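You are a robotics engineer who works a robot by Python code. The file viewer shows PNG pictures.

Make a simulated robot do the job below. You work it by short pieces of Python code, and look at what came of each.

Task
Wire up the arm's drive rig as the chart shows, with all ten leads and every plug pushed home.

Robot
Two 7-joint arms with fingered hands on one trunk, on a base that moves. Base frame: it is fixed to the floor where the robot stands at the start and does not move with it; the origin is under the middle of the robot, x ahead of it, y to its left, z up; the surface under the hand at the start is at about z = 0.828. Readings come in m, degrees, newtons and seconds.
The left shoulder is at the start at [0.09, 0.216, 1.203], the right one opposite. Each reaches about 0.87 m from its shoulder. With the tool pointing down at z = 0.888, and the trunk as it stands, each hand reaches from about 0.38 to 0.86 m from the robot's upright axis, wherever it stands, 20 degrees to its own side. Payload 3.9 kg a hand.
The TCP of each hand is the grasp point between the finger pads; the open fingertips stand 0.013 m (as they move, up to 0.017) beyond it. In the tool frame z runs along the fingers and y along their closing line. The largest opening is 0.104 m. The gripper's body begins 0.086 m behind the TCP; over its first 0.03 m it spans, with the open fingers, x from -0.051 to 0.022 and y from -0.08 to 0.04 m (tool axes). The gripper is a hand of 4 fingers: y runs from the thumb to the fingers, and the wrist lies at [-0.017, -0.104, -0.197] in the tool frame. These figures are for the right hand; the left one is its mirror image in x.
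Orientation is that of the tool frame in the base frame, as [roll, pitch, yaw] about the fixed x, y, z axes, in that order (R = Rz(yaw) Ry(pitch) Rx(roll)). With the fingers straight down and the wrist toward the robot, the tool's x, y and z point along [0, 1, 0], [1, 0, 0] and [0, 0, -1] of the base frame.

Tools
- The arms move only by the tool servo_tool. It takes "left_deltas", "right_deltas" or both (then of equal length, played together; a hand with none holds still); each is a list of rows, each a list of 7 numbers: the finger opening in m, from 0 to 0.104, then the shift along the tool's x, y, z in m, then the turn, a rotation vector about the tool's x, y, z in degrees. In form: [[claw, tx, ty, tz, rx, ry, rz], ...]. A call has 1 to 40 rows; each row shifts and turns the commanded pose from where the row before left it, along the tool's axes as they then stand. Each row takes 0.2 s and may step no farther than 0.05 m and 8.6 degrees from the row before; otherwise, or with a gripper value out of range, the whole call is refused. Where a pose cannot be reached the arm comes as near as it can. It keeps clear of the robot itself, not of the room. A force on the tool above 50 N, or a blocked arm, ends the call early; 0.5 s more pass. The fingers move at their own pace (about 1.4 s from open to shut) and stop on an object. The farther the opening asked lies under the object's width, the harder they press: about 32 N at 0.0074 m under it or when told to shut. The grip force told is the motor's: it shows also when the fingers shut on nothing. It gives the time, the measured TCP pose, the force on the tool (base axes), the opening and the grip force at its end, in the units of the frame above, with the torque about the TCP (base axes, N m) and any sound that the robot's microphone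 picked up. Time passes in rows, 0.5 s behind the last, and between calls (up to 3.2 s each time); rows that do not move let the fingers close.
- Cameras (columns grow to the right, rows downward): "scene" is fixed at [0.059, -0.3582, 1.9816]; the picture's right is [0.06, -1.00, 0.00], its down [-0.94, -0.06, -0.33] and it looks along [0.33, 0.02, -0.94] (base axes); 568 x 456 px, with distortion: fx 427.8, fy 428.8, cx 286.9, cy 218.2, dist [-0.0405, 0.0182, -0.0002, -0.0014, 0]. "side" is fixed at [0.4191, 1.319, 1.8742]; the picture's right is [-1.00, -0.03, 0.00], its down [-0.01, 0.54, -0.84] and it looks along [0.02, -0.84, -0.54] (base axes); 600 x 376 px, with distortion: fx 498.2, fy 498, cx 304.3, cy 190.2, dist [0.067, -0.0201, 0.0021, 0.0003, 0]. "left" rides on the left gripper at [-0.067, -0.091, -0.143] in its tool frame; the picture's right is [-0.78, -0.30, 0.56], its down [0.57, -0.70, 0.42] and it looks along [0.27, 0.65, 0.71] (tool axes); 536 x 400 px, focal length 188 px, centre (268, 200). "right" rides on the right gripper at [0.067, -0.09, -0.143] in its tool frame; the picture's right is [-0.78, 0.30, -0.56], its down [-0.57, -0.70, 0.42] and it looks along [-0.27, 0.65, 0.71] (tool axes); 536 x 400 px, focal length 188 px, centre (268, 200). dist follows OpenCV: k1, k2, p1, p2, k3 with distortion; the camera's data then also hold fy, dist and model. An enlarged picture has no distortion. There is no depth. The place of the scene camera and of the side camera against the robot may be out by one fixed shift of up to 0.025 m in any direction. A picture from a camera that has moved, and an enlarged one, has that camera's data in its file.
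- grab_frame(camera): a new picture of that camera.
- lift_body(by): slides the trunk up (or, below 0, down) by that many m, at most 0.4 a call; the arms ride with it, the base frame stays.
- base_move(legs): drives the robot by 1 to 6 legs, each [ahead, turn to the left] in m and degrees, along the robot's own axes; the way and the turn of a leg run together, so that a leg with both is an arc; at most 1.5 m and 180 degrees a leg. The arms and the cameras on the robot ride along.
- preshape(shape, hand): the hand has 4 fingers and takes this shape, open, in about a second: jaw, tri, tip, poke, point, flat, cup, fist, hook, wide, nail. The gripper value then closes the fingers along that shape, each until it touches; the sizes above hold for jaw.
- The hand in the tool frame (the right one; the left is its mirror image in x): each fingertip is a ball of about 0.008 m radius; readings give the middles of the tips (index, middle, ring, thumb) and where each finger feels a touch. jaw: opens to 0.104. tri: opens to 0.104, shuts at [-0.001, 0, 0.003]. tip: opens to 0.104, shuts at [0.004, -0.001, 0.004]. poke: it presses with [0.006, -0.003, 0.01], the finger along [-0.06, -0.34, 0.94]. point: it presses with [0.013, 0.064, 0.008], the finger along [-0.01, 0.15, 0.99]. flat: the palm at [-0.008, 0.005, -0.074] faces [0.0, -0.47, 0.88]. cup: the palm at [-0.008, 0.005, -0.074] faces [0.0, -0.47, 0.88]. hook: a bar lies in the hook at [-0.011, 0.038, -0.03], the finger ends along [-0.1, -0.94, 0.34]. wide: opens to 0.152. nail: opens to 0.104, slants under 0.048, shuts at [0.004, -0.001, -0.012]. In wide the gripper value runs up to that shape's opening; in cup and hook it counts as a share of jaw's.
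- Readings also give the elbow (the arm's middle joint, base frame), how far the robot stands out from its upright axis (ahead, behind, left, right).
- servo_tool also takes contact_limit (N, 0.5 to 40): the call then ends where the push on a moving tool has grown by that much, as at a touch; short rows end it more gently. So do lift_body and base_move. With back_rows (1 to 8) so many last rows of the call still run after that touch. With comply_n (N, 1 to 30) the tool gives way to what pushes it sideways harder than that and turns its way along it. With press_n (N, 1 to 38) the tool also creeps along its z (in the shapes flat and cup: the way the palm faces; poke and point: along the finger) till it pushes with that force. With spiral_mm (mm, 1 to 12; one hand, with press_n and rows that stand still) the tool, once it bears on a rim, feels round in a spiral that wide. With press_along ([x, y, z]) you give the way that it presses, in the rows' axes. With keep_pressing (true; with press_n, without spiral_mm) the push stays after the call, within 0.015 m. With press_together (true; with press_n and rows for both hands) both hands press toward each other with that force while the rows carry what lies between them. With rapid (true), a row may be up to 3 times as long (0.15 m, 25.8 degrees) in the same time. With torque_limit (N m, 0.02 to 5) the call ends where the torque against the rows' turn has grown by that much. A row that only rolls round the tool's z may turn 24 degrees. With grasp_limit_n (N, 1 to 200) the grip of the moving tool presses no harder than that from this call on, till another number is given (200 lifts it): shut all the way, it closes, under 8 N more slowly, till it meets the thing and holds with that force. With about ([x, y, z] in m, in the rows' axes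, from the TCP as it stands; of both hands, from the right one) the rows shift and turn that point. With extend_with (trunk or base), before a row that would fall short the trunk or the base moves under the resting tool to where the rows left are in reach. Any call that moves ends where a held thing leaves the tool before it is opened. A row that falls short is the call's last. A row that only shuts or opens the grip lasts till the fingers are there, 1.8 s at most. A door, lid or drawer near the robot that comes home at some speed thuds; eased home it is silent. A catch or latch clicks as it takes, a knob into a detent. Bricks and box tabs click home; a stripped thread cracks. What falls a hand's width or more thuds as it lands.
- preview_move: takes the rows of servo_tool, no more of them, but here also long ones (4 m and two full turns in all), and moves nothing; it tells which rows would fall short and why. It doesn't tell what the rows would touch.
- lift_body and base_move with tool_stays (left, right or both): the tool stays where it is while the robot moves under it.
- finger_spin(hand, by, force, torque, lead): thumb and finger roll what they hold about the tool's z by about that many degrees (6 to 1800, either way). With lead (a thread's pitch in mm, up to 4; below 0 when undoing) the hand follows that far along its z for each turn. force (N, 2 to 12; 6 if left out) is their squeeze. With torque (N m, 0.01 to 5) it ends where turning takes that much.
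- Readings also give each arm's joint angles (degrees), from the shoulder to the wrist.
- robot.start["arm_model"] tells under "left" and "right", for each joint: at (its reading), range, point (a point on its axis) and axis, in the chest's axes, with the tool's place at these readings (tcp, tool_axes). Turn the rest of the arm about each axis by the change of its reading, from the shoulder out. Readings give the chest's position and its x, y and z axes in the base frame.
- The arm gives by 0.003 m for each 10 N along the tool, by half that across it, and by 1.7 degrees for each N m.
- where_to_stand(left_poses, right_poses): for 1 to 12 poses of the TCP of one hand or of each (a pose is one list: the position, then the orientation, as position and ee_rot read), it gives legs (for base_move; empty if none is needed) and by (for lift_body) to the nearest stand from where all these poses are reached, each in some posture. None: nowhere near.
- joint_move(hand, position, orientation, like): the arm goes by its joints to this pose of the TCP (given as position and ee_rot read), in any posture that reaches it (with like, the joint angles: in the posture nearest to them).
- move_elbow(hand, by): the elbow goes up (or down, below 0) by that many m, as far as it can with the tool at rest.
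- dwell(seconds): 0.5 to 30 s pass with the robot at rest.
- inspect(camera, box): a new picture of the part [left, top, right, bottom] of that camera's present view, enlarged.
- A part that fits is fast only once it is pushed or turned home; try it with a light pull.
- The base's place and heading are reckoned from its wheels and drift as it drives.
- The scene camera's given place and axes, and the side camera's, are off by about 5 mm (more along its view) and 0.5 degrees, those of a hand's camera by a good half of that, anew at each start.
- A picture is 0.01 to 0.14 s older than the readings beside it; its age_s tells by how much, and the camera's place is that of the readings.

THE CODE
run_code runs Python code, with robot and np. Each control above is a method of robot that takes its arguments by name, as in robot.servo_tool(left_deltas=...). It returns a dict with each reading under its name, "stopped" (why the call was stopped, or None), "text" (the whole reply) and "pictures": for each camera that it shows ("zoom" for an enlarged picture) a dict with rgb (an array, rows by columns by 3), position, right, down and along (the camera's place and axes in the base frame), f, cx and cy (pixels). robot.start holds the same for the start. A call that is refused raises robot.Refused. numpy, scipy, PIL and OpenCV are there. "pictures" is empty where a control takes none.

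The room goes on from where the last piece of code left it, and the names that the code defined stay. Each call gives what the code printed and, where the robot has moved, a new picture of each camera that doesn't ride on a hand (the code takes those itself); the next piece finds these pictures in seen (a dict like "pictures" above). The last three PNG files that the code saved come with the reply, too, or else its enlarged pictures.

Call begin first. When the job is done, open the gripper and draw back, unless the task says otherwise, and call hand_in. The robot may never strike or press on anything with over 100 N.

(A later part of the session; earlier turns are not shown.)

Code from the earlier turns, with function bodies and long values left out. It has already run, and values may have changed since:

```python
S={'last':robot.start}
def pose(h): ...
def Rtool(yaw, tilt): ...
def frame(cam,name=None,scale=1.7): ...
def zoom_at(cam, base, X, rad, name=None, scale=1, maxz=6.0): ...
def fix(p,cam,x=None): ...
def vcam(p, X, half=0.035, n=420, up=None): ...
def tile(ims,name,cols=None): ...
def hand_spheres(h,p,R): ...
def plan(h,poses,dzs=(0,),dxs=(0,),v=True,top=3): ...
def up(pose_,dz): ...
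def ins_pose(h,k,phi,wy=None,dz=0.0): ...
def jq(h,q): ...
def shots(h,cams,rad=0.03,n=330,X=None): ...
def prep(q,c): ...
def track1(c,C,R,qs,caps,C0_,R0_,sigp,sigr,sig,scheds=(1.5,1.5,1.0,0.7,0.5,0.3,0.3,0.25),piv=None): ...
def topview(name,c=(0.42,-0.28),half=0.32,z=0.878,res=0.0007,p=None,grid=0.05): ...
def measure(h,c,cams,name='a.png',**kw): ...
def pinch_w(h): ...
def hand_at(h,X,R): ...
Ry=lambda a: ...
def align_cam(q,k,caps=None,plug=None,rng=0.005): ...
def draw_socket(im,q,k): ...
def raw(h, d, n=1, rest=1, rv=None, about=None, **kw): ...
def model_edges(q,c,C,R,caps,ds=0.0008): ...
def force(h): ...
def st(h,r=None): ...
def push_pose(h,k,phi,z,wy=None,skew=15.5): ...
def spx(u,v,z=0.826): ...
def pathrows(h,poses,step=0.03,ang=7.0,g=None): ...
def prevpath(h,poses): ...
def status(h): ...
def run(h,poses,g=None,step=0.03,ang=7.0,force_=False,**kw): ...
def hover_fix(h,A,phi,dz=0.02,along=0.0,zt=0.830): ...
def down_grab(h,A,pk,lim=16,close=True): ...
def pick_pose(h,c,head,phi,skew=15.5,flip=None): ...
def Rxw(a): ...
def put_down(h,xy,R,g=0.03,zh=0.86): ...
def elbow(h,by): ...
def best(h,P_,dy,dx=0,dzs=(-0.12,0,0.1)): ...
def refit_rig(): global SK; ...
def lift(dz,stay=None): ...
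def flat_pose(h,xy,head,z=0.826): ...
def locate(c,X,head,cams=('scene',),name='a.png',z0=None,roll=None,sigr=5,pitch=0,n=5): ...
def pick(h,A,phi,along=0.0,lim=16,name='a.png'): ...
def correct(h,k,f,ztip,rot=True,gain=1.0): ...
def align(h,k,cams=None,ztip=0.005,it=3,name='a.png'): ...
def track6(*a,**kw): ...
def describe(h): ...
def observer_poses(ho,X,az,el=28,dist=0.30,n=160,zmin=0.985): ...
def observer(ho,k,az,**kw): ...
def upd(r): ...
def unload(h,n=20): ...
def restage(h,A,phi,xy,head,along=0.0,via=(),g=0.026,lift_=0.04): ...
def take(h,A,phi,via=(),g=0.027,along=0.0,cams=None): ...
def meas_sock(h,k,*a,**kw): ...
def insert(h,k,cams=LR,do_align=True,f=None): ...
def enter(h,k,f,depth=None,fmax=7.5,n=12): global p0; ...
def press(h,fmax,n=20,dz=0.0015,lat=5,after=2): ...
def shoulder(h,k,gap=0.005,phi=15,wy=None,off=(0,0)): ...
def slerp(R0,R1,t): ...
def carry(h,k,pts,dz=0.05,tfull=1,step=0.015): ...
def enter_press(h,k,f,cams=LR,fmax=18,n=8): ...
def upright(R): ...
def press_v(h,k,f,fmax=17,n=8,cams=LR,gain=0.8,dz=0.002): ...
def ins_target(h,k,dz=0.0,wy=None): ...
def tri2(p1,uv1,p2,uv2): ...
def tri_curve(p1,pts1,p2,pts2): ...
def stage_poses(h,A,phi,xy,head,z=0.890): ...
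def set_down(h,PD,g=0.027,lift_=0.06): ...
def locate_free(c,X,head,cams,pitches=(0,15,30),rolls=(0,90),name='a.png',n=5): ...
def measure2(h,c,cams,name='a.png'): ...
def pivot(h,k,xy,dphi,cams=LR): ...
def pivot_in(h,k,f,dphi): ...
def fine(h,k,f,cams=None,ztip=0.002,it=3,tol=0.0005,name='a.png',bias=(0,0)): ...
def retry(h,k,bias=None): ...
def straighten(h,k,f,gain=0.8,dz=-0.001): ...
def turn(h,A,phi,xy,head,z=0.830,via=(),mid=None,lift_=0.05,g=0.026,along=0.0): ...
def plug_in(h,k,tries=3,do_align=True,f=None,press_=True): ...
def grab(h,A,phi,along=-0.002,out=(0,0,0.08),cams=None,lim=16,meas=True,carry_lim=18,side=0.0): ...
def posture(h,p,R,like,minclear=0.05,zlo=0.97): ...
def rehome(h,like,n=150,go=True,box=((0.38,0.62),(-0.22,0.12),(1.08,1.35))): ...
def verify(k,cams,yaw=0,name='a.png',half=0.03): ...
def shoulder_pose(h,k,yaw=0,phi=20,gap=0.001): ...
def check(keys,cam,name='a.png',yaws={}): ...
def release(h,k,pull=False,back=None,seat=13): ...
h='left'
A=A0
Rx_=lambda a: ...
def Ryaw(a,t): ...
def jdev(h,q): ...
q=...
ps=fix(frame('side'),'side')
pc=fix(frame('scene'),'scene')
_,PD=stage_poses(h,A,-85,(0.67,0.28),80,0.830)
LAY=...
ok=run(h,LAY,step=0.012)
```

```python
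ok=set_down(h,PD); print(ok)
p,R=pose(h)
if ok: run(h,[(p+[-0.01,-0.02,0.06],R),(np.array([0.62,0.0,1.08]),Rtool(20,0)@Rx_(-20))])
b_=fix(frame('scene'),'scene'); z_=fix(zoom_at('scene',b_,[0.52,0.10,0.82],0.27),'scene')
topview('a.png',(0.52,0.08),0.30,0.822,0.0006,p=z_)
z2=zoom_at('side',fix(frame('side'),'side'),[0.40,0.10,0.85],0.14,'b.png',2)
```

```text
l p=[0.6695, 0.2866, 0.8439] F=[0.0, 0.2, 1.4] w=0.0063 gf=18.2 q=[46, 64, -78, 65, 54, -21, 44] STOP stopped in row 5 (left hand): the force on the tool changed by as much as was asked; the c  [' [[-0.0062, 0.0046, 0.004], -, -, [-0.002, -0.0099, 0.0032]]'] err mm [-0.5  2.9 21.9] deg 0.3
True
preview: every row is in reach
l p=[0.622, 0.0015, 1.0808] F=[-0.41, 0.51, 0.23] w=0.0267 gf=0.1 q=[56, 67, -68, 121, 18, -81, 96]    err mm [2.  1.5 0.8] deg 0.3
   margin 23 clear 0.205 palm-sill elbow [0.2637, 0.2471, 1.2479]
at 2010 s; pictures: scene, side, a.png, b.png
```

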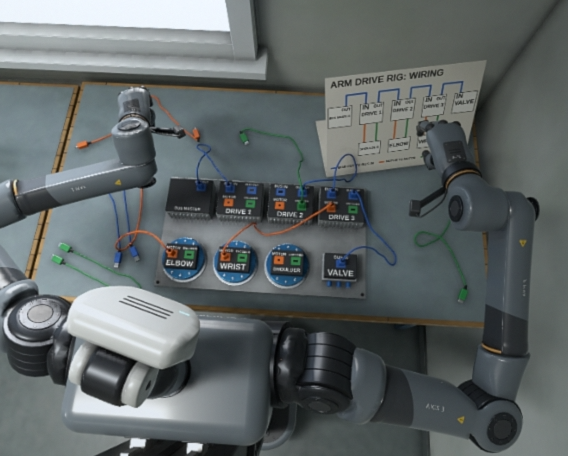

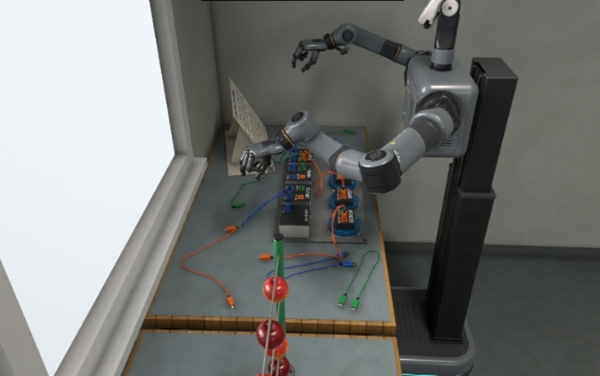

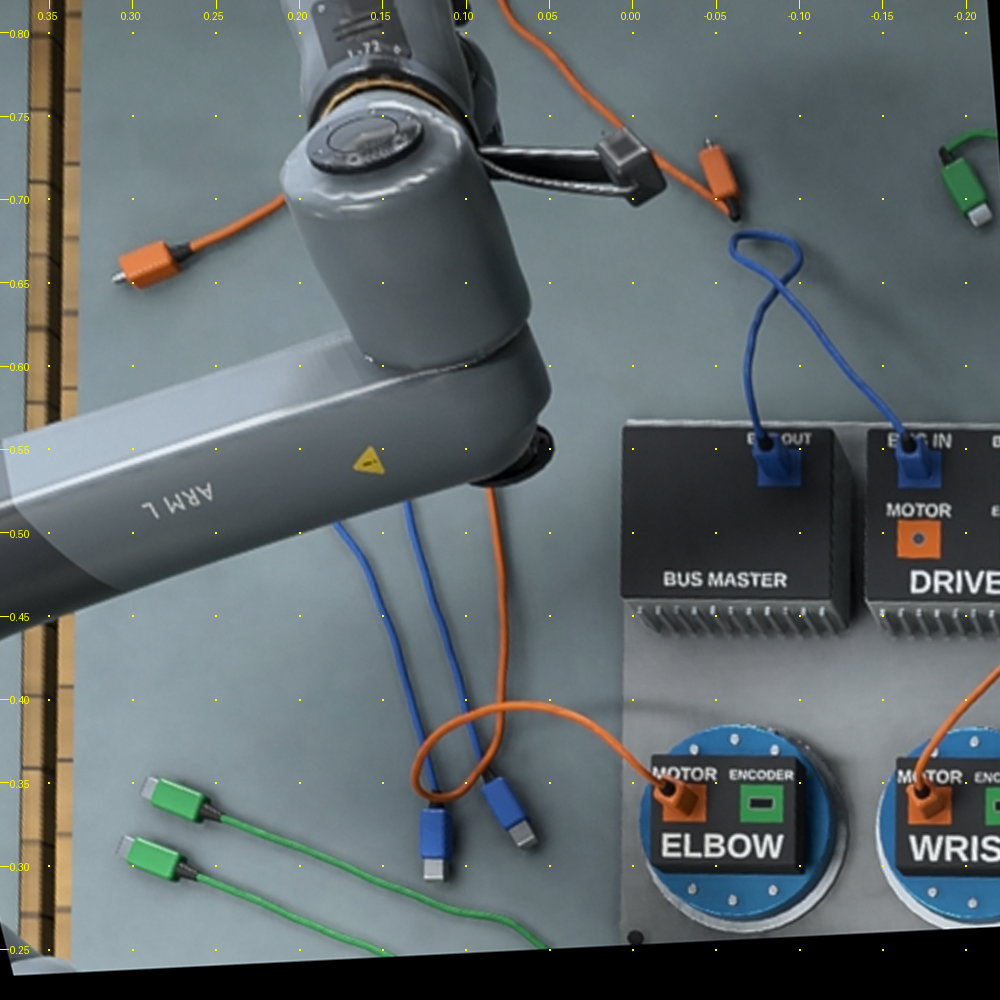

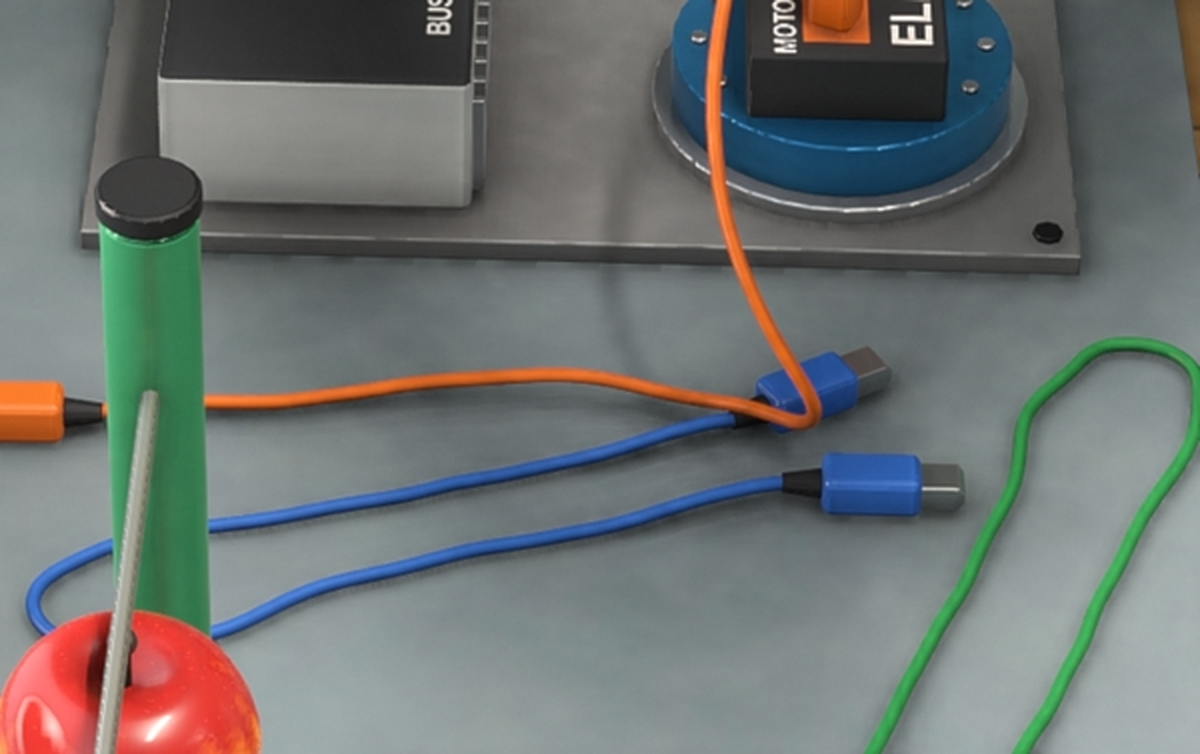

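```python
run(h,[(np.array([0.60,-0.06,1.08]),Rtool(-10,0)@Rx_(25))])
A=locate('o',(0.60,0.09),0,cams=('scene','side','left'),name='a.png'); A['col']='o'
for phi in (65,-85,-70):
    pk,PD=stage_poses(h,A,phi,(0.685,0.035),-25,0.830); print(phi)
    c_=plan(h,[up(pk,0.1),pk,up(pk,0.06),up(PD,0.06),PD],dzs=(0,),top=3); prevpath(h,[up(pk,0.15),pk,up(pk,0.06),up(PD,0.06),PD])
```

```text
preview: every row is in reach
l p=[0.5978, -0.0608, 1.0803] F=[0.21, -0.1, -0.18] w=0.0265 gf=0.1 q=[71, 55, -62, 97, 78, -84, 46]    err mm [-2.2 -0.8  0.3] deg 0.2
   margin 30 clear 0.154 palm-sill elbow [0.3234, 0.1871, 1.2737]
not seen
Traceback (most recent call last):
  File "code243", line 2, in <module>
    A=locate('o',(0.60,0.09),0,cams=('scene','side','left'),name='a.png'); A['col']='o'
                                                                           ~^^^^^^^
TypeError: 'NoneType' object does not support item assignment
at 2012 s; pictures: scene, side, a.png
```

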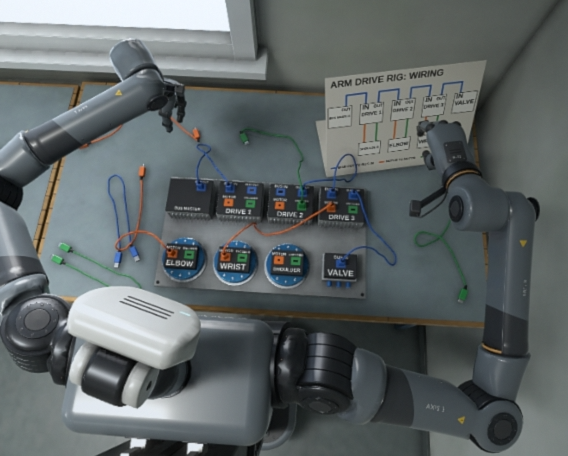

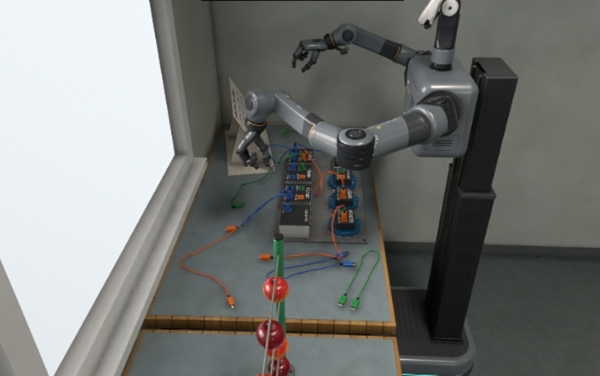

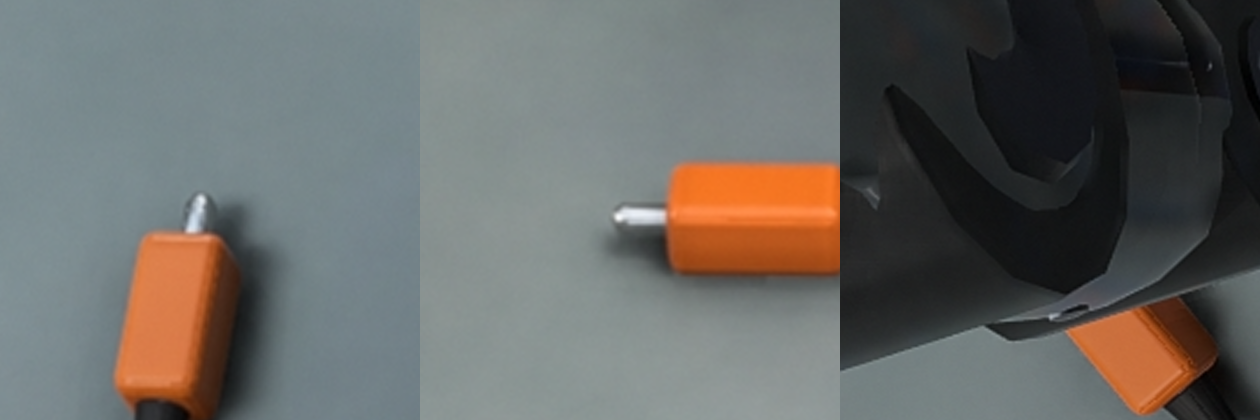

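```python
A=locate('o',(0.581,0.093),0,cams=('scene','side'),name='a.png'); A['col']='o'
for phi in (65,-85,-70):
    pk,PD=stage_poses(h,A,phi,(0.685,0.035),-25,0.830); print(phi)
    c_=plan(h,[up(pk,0.1),pk,up(pk,0.06),up(PD,0.06),PD],dzs=(0,),top=3); prevpath(h,[up(pk,0.15),pk,up(pk,0.06),up(PD,0.06),PD])
```

```text
roll 0 score 156; -> o [0.5783 0.0912 0.8258] head 0.8 pitch 0.6 bank 4.6 roll 0 ['scene', 'side'] off [ 0.  -0.  -0.1  0.4]
65
  dz 0 dx 0 margin 34 q0 [  85   59 -105   90 -115   81   -8] q1 [  74   39 -104   58 -123   58  -33] clear 0.047 wrist-drives body 0.210
  dz 0 dx 0 margin 17 q0 [ 16  -6  -3  91 -43 -98 115] q1 [ 27   2 -11  61 -29 -71 113] clear 0.047 wrist-drives body 0.006
  dz 0 dx 0 margin -1 q0 [  88   60 -118  110   62  -80 -167] q1 [  92   28 -144   79   66  -42 -169] clear 0.047 wrist-drives body 0.228
preview: every row is in reach
-85
  dz 0 dx 0 margin -1 q0 [ 55  74 -81  73 -37  48  86] q1 [  65   23 -144    5   43   81   49] clear 0.077 palm-drives body 0.210
  dz 0 dx 0 margin -1 q0 [ 37  66 -49  70 -61  58  95] q1 [  72   30 -144   25   28   71   45] clear 0.077 palm-drives body 0.202
  dz 0 dx 0 margin -1 q0 [ 32  66 -36  91 102 -60 -60] q1 [  65   21  -37   10   92  -81 -113] clear 0.077 palm-drives body 0.207
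preview: left hand would fall short: row 9, 10 (row 9: the arm is stretched; short by 0.02 m and 4.0 degrees; the last pose is in reach with the trunk moved by -0.15 m; with extend_with the robot looks for a place from which the rows are in reach)
-70
  dz 0 dx 0 margin -1 q0 [ 33  76 -56  83 -46  37  79] q1 [  60   26 -128    6   21   73   35] clear 0.066 palm-drives body 0.185
  dz 0 dx 0 margin -1 q0 [ 58  83 -94  89 -15  27  59] q1 [  68   32 -144   25   39   67   29] clear 0.066 palm-drives body 0.196
  dz 0 dx 0 margin -1 q0 [ 26  75 -38 102 103 -40 -66] q1 [  50   30  -27   36   93  -73 -114] clear 0.066 palm-drives body 0.188
preview: left hand would fall short: row 10 (row 10: the arm is stretched; short by 0.027 m and 0.0 degrees; the last pose is in reach with the trunk moved by -0.05 m; with extend_with the robot looks for a place from which the rows are in reach)
at 2012 s; pictures: scene, side, a.png
```

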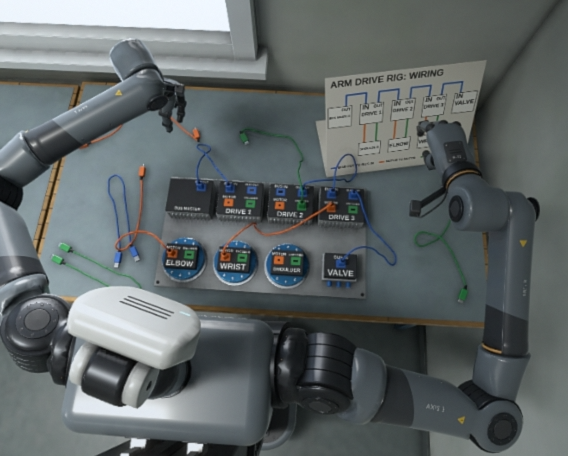

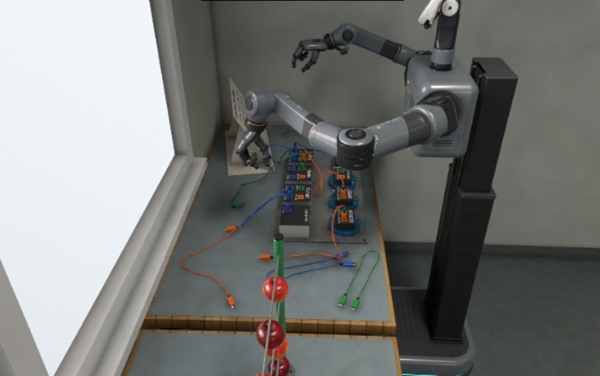

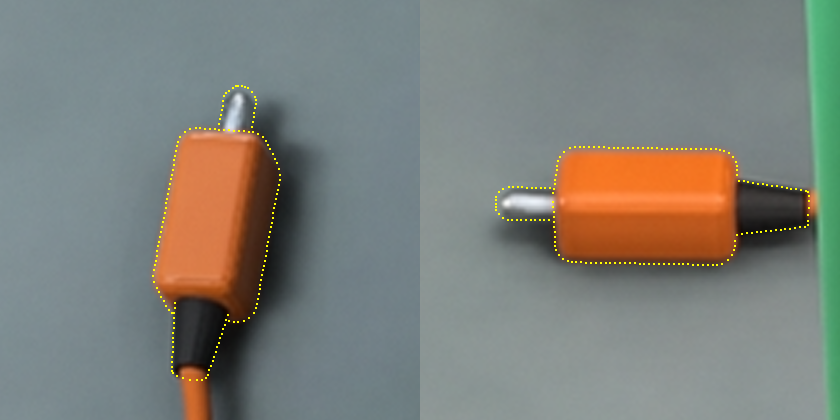

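```python
pk,PD=stage_poses(h,A,65,(0.69,0.035),-25,0.830)
print([(np.round(x,3).tolist(),n) for x,r,n in hand_spheres(h,*pk)][:2],[(np.round(x,3).tolist(),n) for x,r,n in hand_spheres(h,*PD)][:2])
ok=turn(h,A,65,(0.69,0.035),-25,via=[(np.array([0.59,0.07,1.02]),slerp(pose(h)[1],pk[1],0.7))],g=0.026)
print(ok)
p,R=pose(h)
if ok: run(h,[(p+[-0.01,0,0.06],R),(np.array([0.60,-0.06,1.08]),Rtool(-10,0)@Rx_(25))])
b_=fix(frame('scene'),'scene'); z_=fix(zoom_at('scene',b_,[0.52,0.10,0.82],0.27),'scene')
topview('a.png',(0.52,0.08),0.30,0.822,0.0006,p=z_)
z2=zoom_at('side',fix(frame('side'),'side'),[0.45,0.10,0.85],0.2,'b.png',2)
```

```text
[([0.514, 0.02, 0.963], 'wrist'), ([0.595, 0.019, 0.998], 'cam')] [([0.601, -0.002, 0.962], 'wrist'), ([0.673, -0.037, 0.997], 'cam')]
preview: every row is in reach
preview: every row is in reach
l p=[0.5746, 0.0916, 0.9021] F=[0.04, 0.5, -0.05] w=0.0254 gf=0.0 q=[41, 53, -66, 102, 32, -101, 172]    err mm [ 1.5  1.1 -0.4] deg 0.5
   margin -1 clear 0.101 palm-drives elbow [0.2556, 0.2171, 1.157]
hand camera sees plug shifted by [0.4 0.1 0. ] score 47
settled err mm [ 0.5 -0.4  0.1]
l p=[0.5733, 0.0916, 0.8317] F=[0.3, -0.2, -0.4] w=0.0261 gf=0.1 q=[24, 36, -49, 88, 9, -98, 160] STOP stopped in row 13 (left hand): the force on the tool changed by as much as was asked; the   [' [[-0.0045, 0.021, 0.013], -, -, -]'] err mm [-0.1  1.1  6. ] deg 0.2
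tips [0.8294 0.8311]
[-0.0077, 0.0102, 0.0031] [0.0004, -0.0133, 0.0037]
l p=[0.5725, 0.0914, 0.8809] F=[-0.3, 0.1, 0.2] w=0.0104 gf=7.4 q=[24, 38, -45, 95, 10, -104, 157]   [' [[-0.0053, 0.0071, 0.0043], -, -, [-0.0017, -0.0081, 0.0036]]'] err mm [-0.8  0.9 -0.3] deg 0.0
preview: every row is in reach
l p=[0.6852, 0.0365, 0.8604] F=[0.2, -0.29, -0.03] w=0.0109 gf=8.0 q=[39, 33, -54, 73, 13, -79, 138]   [' [[-0.0066, 0.0071, 0.0041], -, -, [-0.0022, -0.0082, 0.0028]]'] err mm [ 0.2 -0.1 -1.3] deg 0.2
   margin 33 clear 0.086 palm-table elbow [0.2751, 0.1403, 1.0975]
l p=[0.685, 0.0377, 0.8325] F=[1.5, -0.4, 0.0] w=0.0106 gf=10.7 q=[38, 31, -55, 69, 11, -75, 140] STOP stopped in row 9 (left hand): the force on the tool changed by as much as was asked; the c  [' [[-0.0059, 0.0064, 0.0043], -, -, [-0.002, -0.0084, 0.0032]]'] err mm [-0.   1.1 12.8] deg 0.3
True
preview: every row is in reach
l p=[0.6019, -0.0576, 1.0816] F=[-0.05, 0.34, -0.22] w=0.0258 gf=0.2 q=[60, 47, -45, 95, 67, -95, 42]    err mm [1.9 2.4 1.6] deg 0.3
   margin 19 clear 0.153 palm-sill elbow [0.3259, 0.1744, 1.216]
at 2045 s; pictures: scene, side, a.png, b.png
```

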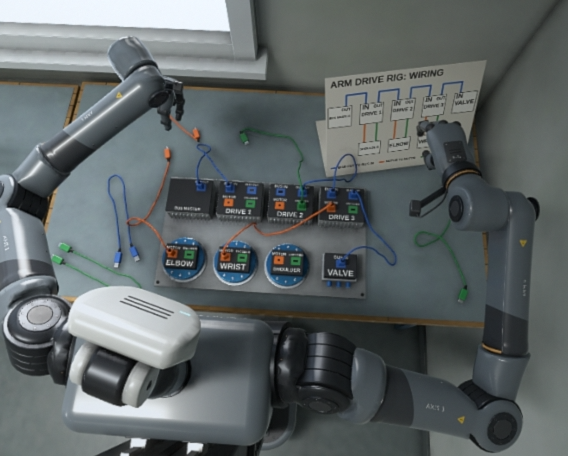

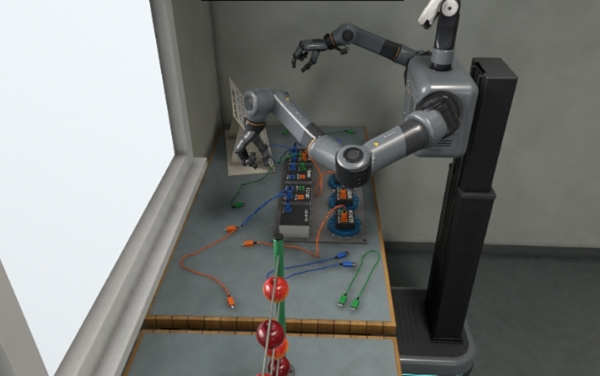

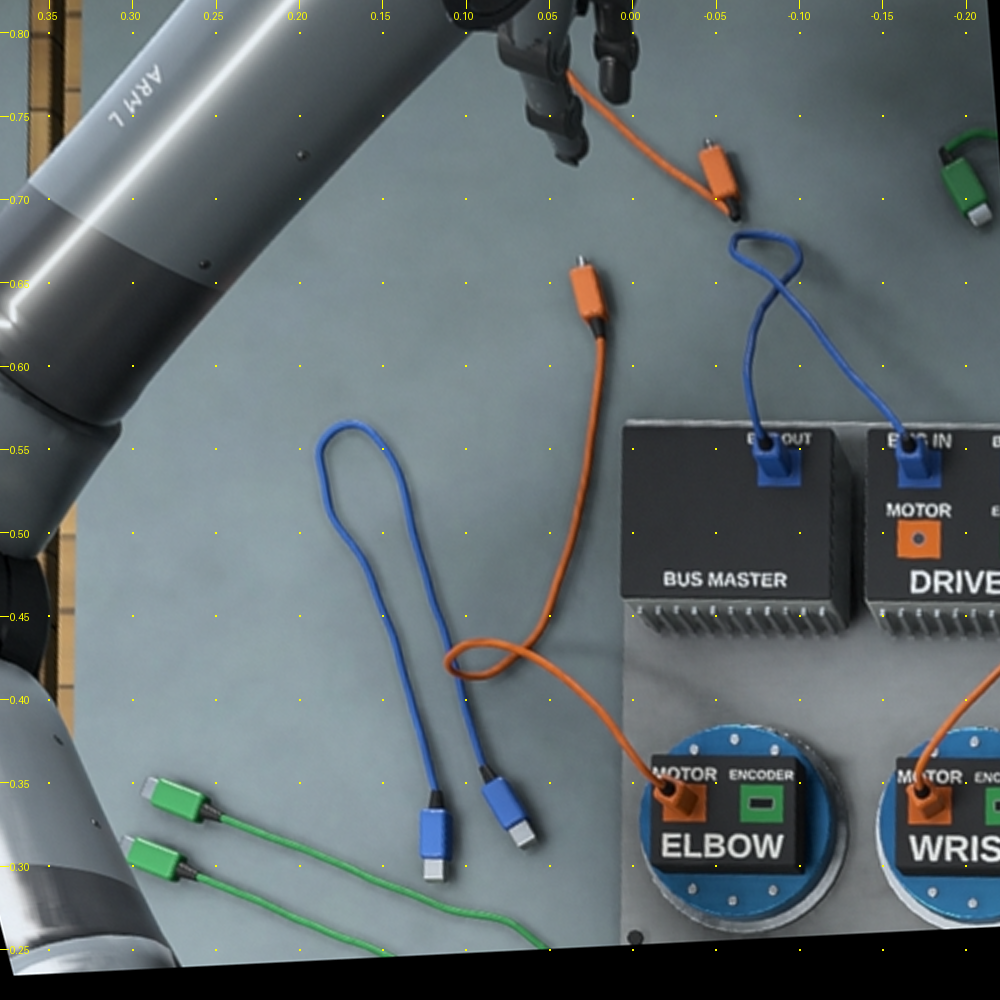

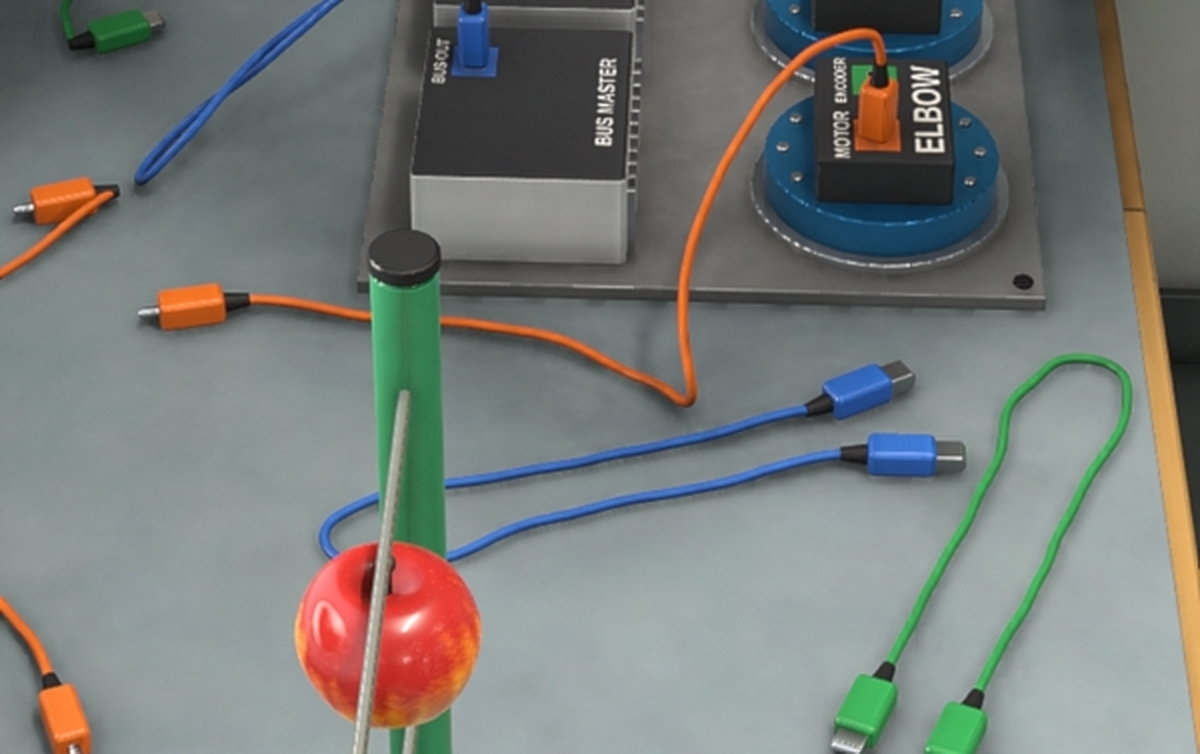

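```python
print(S['last']['left_fingertips'])
for phi in (30,35,40,47):
    pk=pick_pose(h,np.array([0.459,-0.07,0.890]),-88,phi)
    T=np.array(S['last']['left_fingertips'])@pk[1].T+pk[0]
    print(phi,'tips',np.round(T,3).tolist(),[(np.round(x,3).tolist(),n) for x,r,n in hand_spheres(h,*pk)][:2])
    for hh,k in (('left','D1_out'),('left','D2_in'),('right','D1_out')):
        print('    ',hh,k,[(np.round(x,3).tolist(),n) for x,r,n in hand_spheres(hh,*ins_pose(hh,k,phi))][:2])
```

```text
[[-0.0088, 0.0192, 0.0045], [0.0114, -0.0027, -0.0466], [0.0297, -0.0073, -0.0545], [-0.0002, -0.0223, 0.0026]]
30 tips [[0.479, -0.069, 0.889], [0.45, -0.02, 0.903], [0.44, -0.005, 0.892], [0.437, -0.071, 0.892]] [([0.384, 0.057, 0.961], 'wrist'), ([0.384, 0.011, 1.036], 'cam')]
     left D1_out [([0.444, -0.17, 1.022], 'wrist'), ([0.369, -0.167, 0.976], 'cam')]
     left D2_in [([0.443, -0.25, 1.022], 'wrist'), ([0.368, -0.247, 0.976], 'cam')]
     right D1_out [([0.442, -0.311, 1.022], 'wrist'), ([0.367, -0.312, 0.976], 'cam')]
35 tips [[0.479, -0.069, 0.889], [0.45, -0.021, 0.907], [0.44, -0.006, 0.898], [0.437, -0.071, 0.892]] [([0.384, 0.05, 0.972], 'wrist'), ([0.384, -0.002, 1.043], 'cam')]
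     left D1_out [([0.433, -0.17, 1.015], 'wrist'), ([0.362, -0.167, 0.963], 'cam')]
     left D2_in [([0.432, -0.25, 1.015], 'wrist'), ([0.361, -0.247, 0.963], 'cam')]
     right D1_out [([0.431, -0.311, 1.015], 'wrist'), ([0.361, -0.312, 0.963], 'cam')]
40 tips [[0.479, -0.069, 0.889], [0.45, -0.023, 0.911], [0.44, -0.007, 0.904], [0.437, -0.072, 0.892]] [([0.384, 0.042, 0.982], 'wrist'), ([0.385, -0.016, 1.048], 'cam')]
     left D1_out [([0.422, -0.17, 1.008], 'wrist'), ([0.357, -0.167, 0.95], 'cam')]
     left D2_in [([0.422, -0.25, 1.008], 'wrist'), ([0.356, -0.247, 0.95], 'cam')]
     right D1_out [([0.421, -0.311, 1.008], 'wrist'), ([0.355, -0.312, 0.95], 'cam')]
47 tips [[0.479, -0.069, 0.889], [0.45, -0.026, 0.917], [0.44, -0.009, 0.911], [0.437, -0.072, 0.892]] [([0.385, 0.03, 0.996], 'wrist'), ([0.385, -0.035, 1.054], 'cam')]
     left D1_out [([0.409, -0.169, 0.996], 'wrist'), ([0.351, -0.167, 0.93], 'cam')]
     left D2_in [([0.408, -0.249, 0.996], 'wrist'), ([0.35, -0.247, 0.93], 'cam')]
     right D1_out [([0.408, -0.311, 0.996], 'wrist'), ([0.349, -0.312, 0.93], 'cam')]
at 2045 s; pictures: none, as the robot has not moved
```

```python
A=locate('b',(0.32,0.118),180,cams=('scene','side'),name='a.png'); A['col']='b'
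A2=locate('b',(0.338,0.076),210,cams=('scene','side'),name='b.png'); A2['col']='b'
for AA,xy,hd in ((A,(0.63,0.16),-60),(A2,(0.55,0.14),-70)):
  for phi in (85,70):
    pk,PD=stage_poses(h,AA,phi,xy,hd,0.830); print(phi)
    M=((pk[0]+PD[0])/2*[1,1,0]+[0,0.08,0.95],slerp(pk[1],PD[1],0.5))
    c_=plan(h,[up(pk,0.1),pk,up(pk,0.06),M,up(PD,0.04),PD],dzs=(0,0.07),top=3); prevpath(h,[up(pk,0.2),pk,up(pk,0.06),M,up(PD,0.04),PD])
```

```text
roll 0 score 173;  roll 90 score 170; -> b [0.3175 0.1163 0.8253] head 179.7 pitch -0.1 bank -4.5 roll 0 ['scene', 'side'] off [ 0.  -0.1  0.3  0.4]
  roll 0 score 169;  roll 90 score 162; -> b [0.3354 0.0746 0.8252] head -149.3 pitch -0.2 bank -2.0 roll 0 ['scene', 'side'] off [ 0.   0.  -0.   0.2]
85
  dz 0.07 dx 0 margin 33 q0 [ 27 101 -83 111 -29  32  69] q1 [ 50  55 -94  74  27 -46 121] clear 0.074 palm-table body 0.231
  dz 0.07 dx 0 margin 20 q0 [-24  87 -11 124 108 -45 -65] q1 [ 20  31 -31  67   2 -57  82] clear 0.074 palm-table body 0.146
  dz 0.07 dx 0 margin 20 q0 [-27  50   6 124  83 -77 -61] q1 [ 17  17 -11  64 -12 -56  68] clear 0.074 palm-table body 0.092
preview: every row is in reach
70
  dz 0.07 dx 0 margin 28 q0 [-15  61  -5 116  94 -80 -52] q1 [ 13  28 -19  70   7 -45  76] clear 0.063 palm-table body 0.135
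  dz 0 dx 0 margin 22 q0 [-16  87  -4 122 116 -67 -52] q1 [ 15  48 -33  86  18 -52  90] clear 0.063 palm-table body 0.208
  dz 0 dx 0 margin 21 q0 [ 24 104 -52 123 132 -53 -62] q1 [ 23  58 -49  87  22 -47 103] clear 0.063 palm-table body 0.238
preview: every row is in reach
85
  dz 0.07 dx 0 margin 16 q0 [  9 102 -69 128   3   0  59] q1 [ 12  53 -49  90   6 -54  96] clear 0.068 palm-motors body 0.162
  dz 0.07 dx 0 margin 10 q0 [-31  26   5 134  53 -74 -36] q1 [  1   6  -1  85 -15 -55  46] clear 0.068 palm-motors body 0.056
  dz 0.07 dx 0 margin 10 q0 [-12 100 -43 134  43  -9  21] q1 [  5  40 -33  89   1 -56  81] clear 0.068 palm-motors body 0.162
preview: left hand would fall short: row 3, 4, 6, 10, 11, 12 (row 3: joint 4, 5 at its end (1 is at the shoulder); short by 0.026 m and 3.0 degrees; another posture of the arm reaches the last pose; with extend_with the robot looks for a place from which the rows are in reach)
70
  dz 0.07 dx 0 margin 32 q0 [ 24  97 -78 112 -30  23 104] q1 [ 24  67 -72  89   5 -31 126] clear 0.063 palm-table body 0.197
  dz 0.07 dx 0 margin 19 q0 [-24  40   4 125  71 -76 -26] q1 [ -3  18  -4  88   7 -48  50] clear 0.063 palm-table body 0.103
  dz 0.07 dx 0 margin 18 q0 [-16  86 -21 126  98 -35 -22] q1 [  0  41 -27  89  11 -42  78] clear 0.063 palm-table body 0.189
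preview: every row is in reach
at 2045 s; pictures: scene, side, a.png, b.png
```

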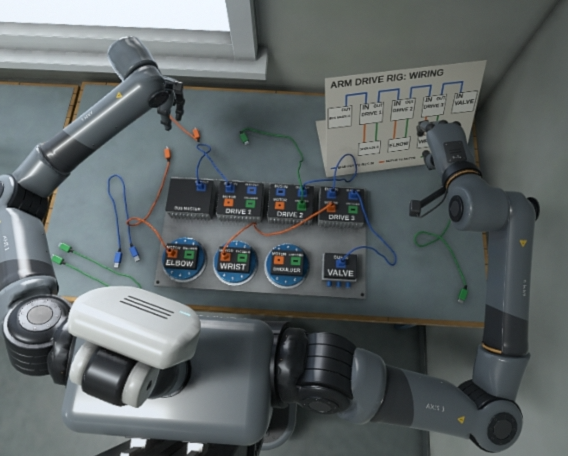

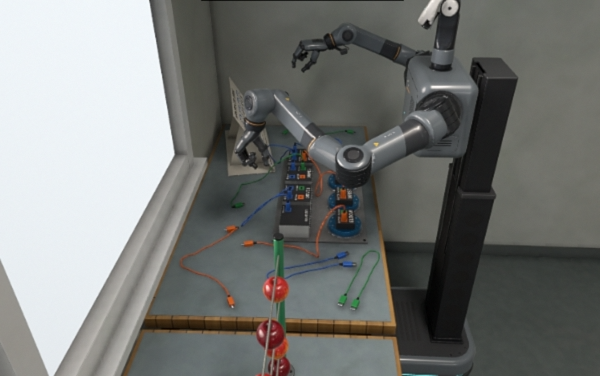

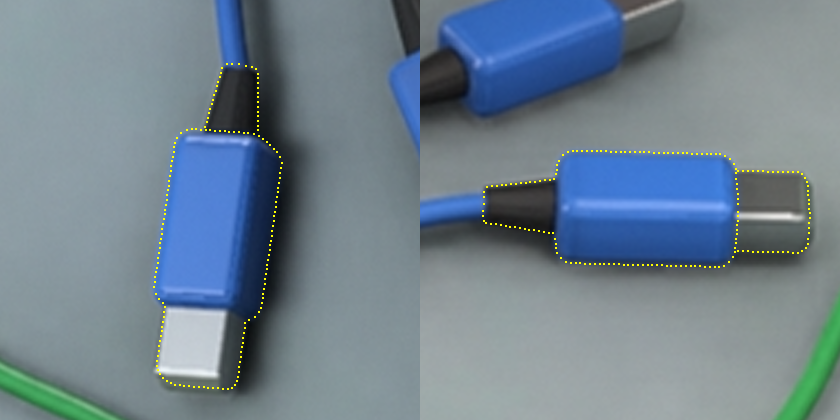

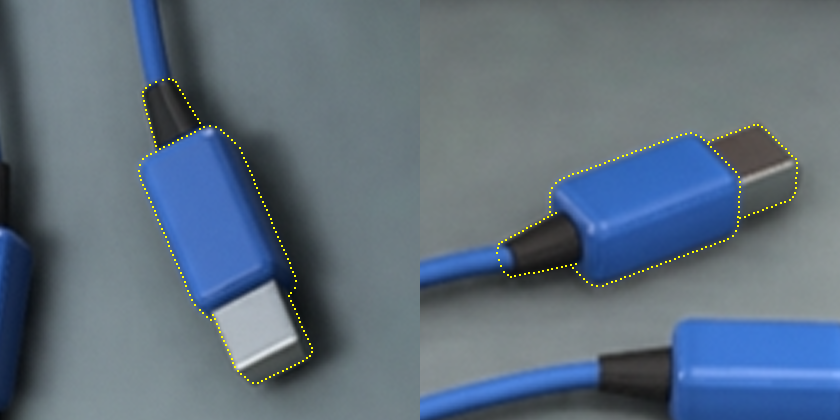

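```python
pk=pick_pose(h,[*A['c'][:2],0.830],A['head'],47); I=ins_pose(h,'D1_out',47)
print([(np.round(x,3).tolist(),n) for x,r,n in hand_spheres(h,*pk)])
path=[up(pk,0.08),pk,up(pk,0.1),(np.array([0.42,0.12,1.02]),slerp(pk[1],I[1],0.4)),(np.array([0.48,-0.08,1.05]),slerp(pk[1],I[1],0.8)),up(I,0.08),I]
c_=plan(h,path,dzs=(0,0.07,0.14),top=5)
c_=plan(h,path[:3],dzs=(0,0.07,0.14),top=5)
pk2=pick_pose(h,[*A2['c'][:2],0.830],A2['head'],70); print([(np.round(x,3).tolist(),n) for x,r,n in hand_spheres(h,*pk2)])
```

```text
[([0.42, 0.187, 0.936], 'wrist'), ([0.355, 0.189, 0.994], 'cam'), ([0.402, 0.141, 0.906], 'palm'), ([0.397, 0.102, 0.884], 'palm')]
  dz 0.14 dx 0 margin 26 q0 [ 37  65 -90  63 -41  70  97] q1 [  50   31 -107   74  -62  -34   91] clear 0.030 cam-motors body 0.153
  dz 0.14 dx 0 margin 15 q0 [ 22  63 -54  82 113 -77 -56] q1 [  1  11 -46  80 -14  -8 -27] clear 0.030 cam-motors body 0.060
  dz 0.14 dx 0 margin 14 q0 [ 21  59 -59  60 -63  80 104] q1 [  12   22  -46   75 -135    4  108] clear 0.030 cam-motors body 0.080
  dz 0.07 dx 0 margin 9 q0 [ 14  66 -44  74 -68  86 112] q1 [   6   22  -37   92 -147   19  116] clear 0.030 cam-motors body 0.076
  dz 0.07 dx 0 margin 8 q0 [ 18  71 -45  95 115 -81 -49] q1 [  5  20 -52  95 -15 -20 -16] clear 0.030 cam-motors body 0.068
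  dz 0 dx 0 margin 40 q0 [ 50  86 -93  89 -40  73 107] q1 [ 48  88 -89  91 -41  75 109] clear 0.036 palm-table body 0.270
  dz 0 dx 0 margin 35 q0 [ 26  82 -62  86 -52  80 113] q1 [ 29  85 -64  89 -50  80 114] clear 0.036 palm-table body 0.267
  dz 0 dx 0 margin 34 q0 [ 25  83 -49 104 126 -79 -46] q1 [ 23  85 -45 107 127 -81 -45] clear 0.036 palm-table body 0.270
  dz 0.07 dx 0 margin 43 q0 [ 42  76 -90  78 -42  71 103] q1 [ 41  79 -87  81 -43  72 105] clear 0.036 palm-table body 0.247
  dz 0.07 dx 0 margin 38 q0 [ 28  75 -59  95 122 -75 -52] q1 [ 25  77 -54  98 122 -77 -50] clear 0.036 palm-table body 0.248
[([0.345, 0.163, 0.967], 'wrist'), ([0.273, 0.122, 0.995], 'cam'), ([0.364, 0.121, 0.933], 'palm'), ([0.387, 0.089, 0.911], 'palm')]
at 2045 s; pictures: none, as the robot has not moved
```

```python
lift(0.07)
pk,PD=stage_poses(h,A,80,(0.52,0.24),185,0.830)
c_=plan(h,[up(pk,0.1),pk,up(pk,0.06),up(PD,0.06),PD],dzs=(0,),top=3)
via=[(np.array([0.48,0.08,1.08]),slerp(pose(h)[1],pk[1],0.5)),up(pk,0.16)]
ok=turn(h,A,80,(0.52,0.24),185,via=via,mid=[(0.36,0.18,0.90),(0.46,0.24,0.90)],g=0.026); print(ok)
tile(shots(h,[h,'side','scene'],rad=0.08,n=400),'a.png')
```

```text
chest z 1.3441 L [0.601, -0.0576, 1.1515] R [0.4978, -0.6214, 1.2791] None
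  dz 0 dx 0 margin -1 q0 [-21  64  -5 100 -81  70 101] q1 [ 42  40 -37   5 -74  81  62] clear 0.071 palm-table body 0.204
  dz 0 dx 0 margin -1 q0 [ 32  99 -85 108 -34  38  77] q1 [  48   52 -116   26    3   69   61] clear 0.071 palm-table body 0.212
  dz 0 dx 0 margin -1 q0 [-19  83 -12 122 107 -53 -60] q1 [ 44  40 -27  18  93 -80 -99] clear 0.071 palm-table body 0.218
preview: left hand would fall short: row 12 (row 12: the arm is stretched; short by 0.015 m and 0.0 degrees; the last pose is in reach with the trunk moved by -0.15 m; with extend_with the robot looks for a place from which the rows are in reach)
False
at 2047 s; pictures: scene, side, a.png
```

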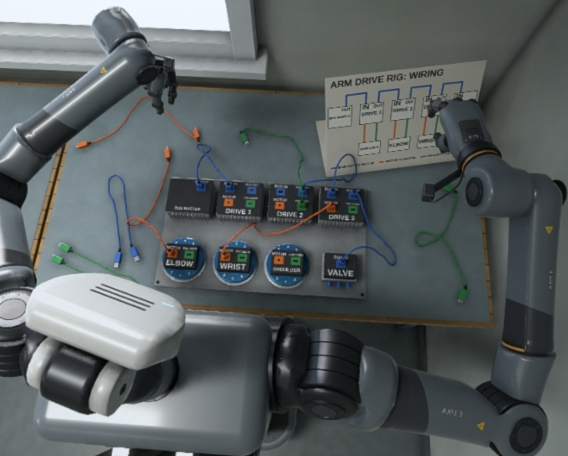

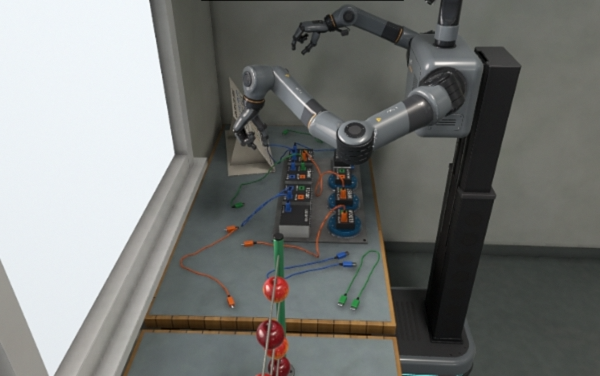

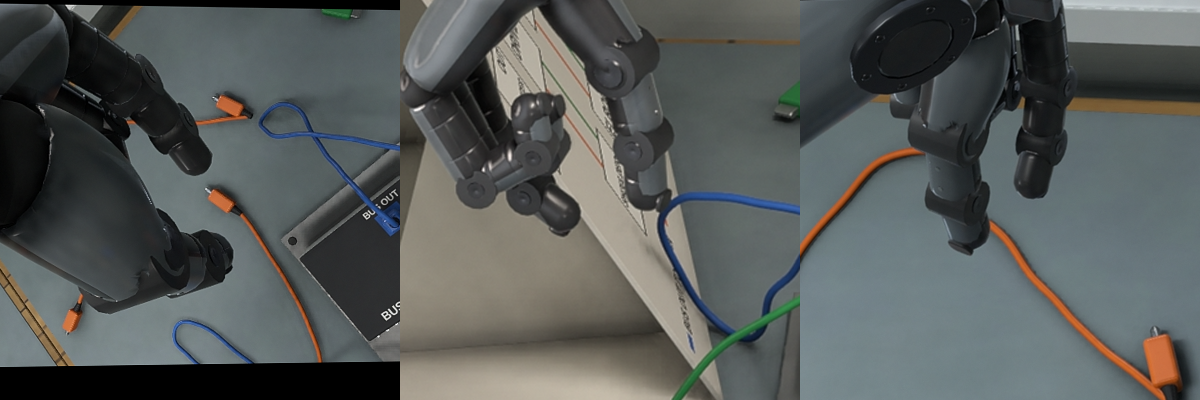

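```python
lift(-0.05)
pk,PD=stage_poses(h,A,80,(0.49,0.22),200,0.830)
c_=plan(h,[up(pk,0.1),pk,up(pk,0.06),up(PD,0.06),PD],dzs=(0,),top=3)
via=[(np.array([0.48,0.08,1.05]),slerp(pose(h)[1],pk[1],0.5)),up(pk,0.14)]
ok=turn(h,A,80,(0.49,0.22),200,via=via,mid=[(0.36,0.18,0.90),(0.44,0.22,0.90)],g=0.026); print(ok)
tile(shots(h,[h,'side','scene'],rad=0.08,n=400),'a.png')
```

```text
chest z 1.2976 L [0.6008, -0.0579, 1.1022] R [0.4979, -0.6206, 1.2285] None
  dz 0 dx 0 margin 38 q0 [-23  61   5 105 -83  77 106] q1 [ 15  54 -20  50 -77  70  95] clear 0.071 palm-table body 0.233
  dz 0 dx 0 margin 31 q0 [ 29 106 -78 113 -35  41  81] q1 [ 34  71 -75  57 -29  53  84] clear 0.071 palm-table body 0.241
  dz 0 dx 0 margin 18 q0 [-28  81   4 126 107 -60 -57] q1 [ 13  58 -20  74  98 -66 -62] clear 0.071 palm-table body 0.241
preview: every row is in reach
preview: every row is in reach
l p=[0.3242, 0.1177, 0.903] F=[0.26, 0.31, -0.37] w=0.0252 gf=0.1 q=[-23, 76, -2, 123, 102, -62, -57]    err mm [ 2.2  0.7 -0.3] deg 0.5
   margin 20 clear 0.129 palm-motors elbow [0.0289, 0.307, 1.226]
hand camera sees plug shifted by [ 0.7 -0.4  0. ] score 58
settled err mm [ 0.4  0.2 -0.2]
l p=[0.3217, 0.1182, 0.8315] F=[0.1, 0.3, 1.0] w=0.0258 gf=0.1 q=[-17, 68, -13, 115, 94, -59, -61] STOP stopped in row 12 (left hand): the force on the tool changed by as much as was asked; the    err mm [-0.8  1.5  4.6] deg 0.2
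tips [0.828  0.8296]
[-0.0082, 0.0111, 0.0045] [0.0002, -0.0162, 0.0024]
l p=[0.322, 0.1171, 0.8802] F=[0.4, -0.2, 0.6] w=0.0099 gf=6.9 q=[-22, 73, -5, 121, 99, -60, -58]   [' [[-0.0061, 0.0061, 0.0035], -, -, [-0.0014, -0.0095, 0.0026]]'] err mm [ 0.5 -0.2  0.5] deg 0.1
preview: every row is in reach
l p=[0.494, 0.2227, 0.8637] F=[-0.13, 0.39, -0.07] w=0.0096 gf=7.8 q=[11, 61, -16, 79, 98, -69, -58]   [' [[-0.0059, 0.0069, 0.0039], -, -, [-0.0026, -0.0089, 0.0029]]'] err mm [-0.1  0.5  0.8] deg 0.3
   margin 46 clear 0.089 fore-pole elbow [0.145, 0.2717, 1.1559]
l p=[0.4955, 0.2219, 0.8345] F=[-0.3, -0.9, 0.9] w=0.0095 gf=9.4 q=[12, 58, -17, 75, 96, -67, -60] STOP stopped in row 8 (left hand): the force on the tool changed by as much as was asked; the c  [' [[-0.0063, 0.0067, 0.0041], -, -, [-0.0012, -0.0089, 0.0032]]'] err mm [ 1.4 -0.3 13.6] deg 0.4
True
at 2078 s; pictures: scene, side, a.png
```

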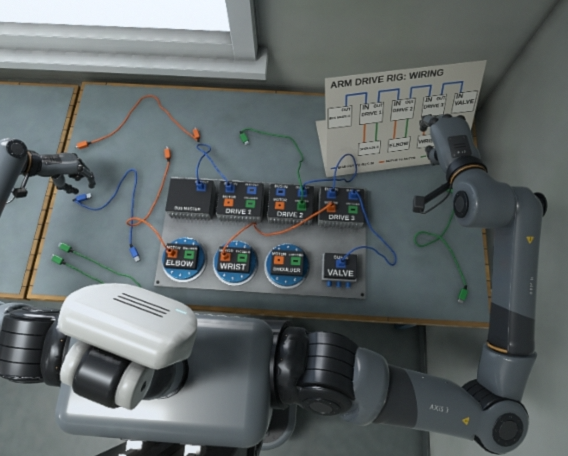

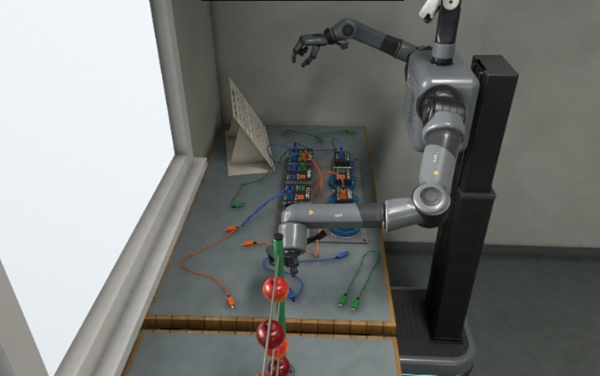

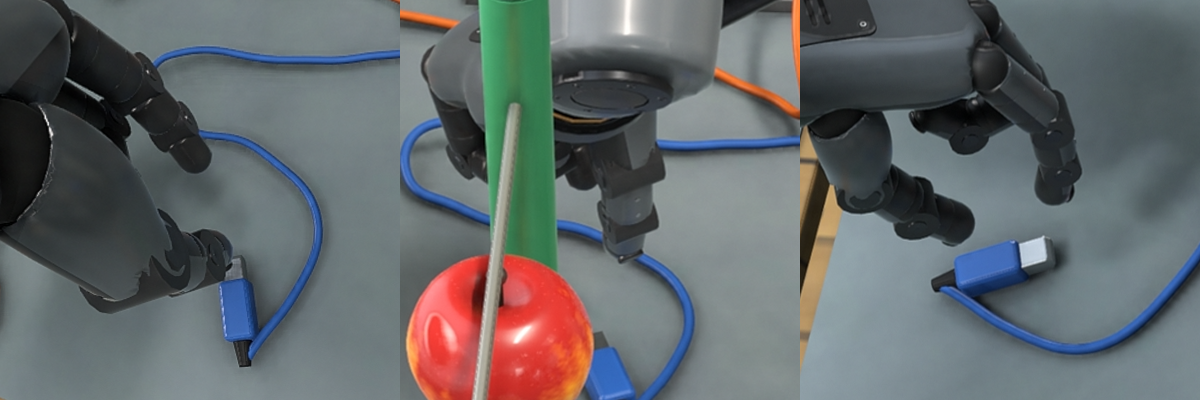

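```python
p,R=pose(h)
run(h,[(p+[0,-0.02,0.05],R),(np.array([0.56,0.02,1.05]),Rtool(0,0)@Rx_(5))])
b_=fix(frame('scene'),'scene'); z_=fix(zoom_at('scene',b_,[0.47,0.15,0.82],0.2),'scene')
topview('b.png',(0.47,0.14),0.22,0.822,0.0005,p=z_)
```

```text
preview: every row is in reach
l p=[0.5607, 0.0202, 1.0522] F=[-0.3, 0.13, 0.16] w=0.0281 gf=0.1 q=[29, 60, -32, 121, 43, -81, 52]    err mm [0.7 0.2 2.2] deg 0.5
   margin 22 clear 0.203 palm-sill elbow [0.2093, 0.2572, 1.1781]
at 2081 s; pictures: scene, side, b.png
```

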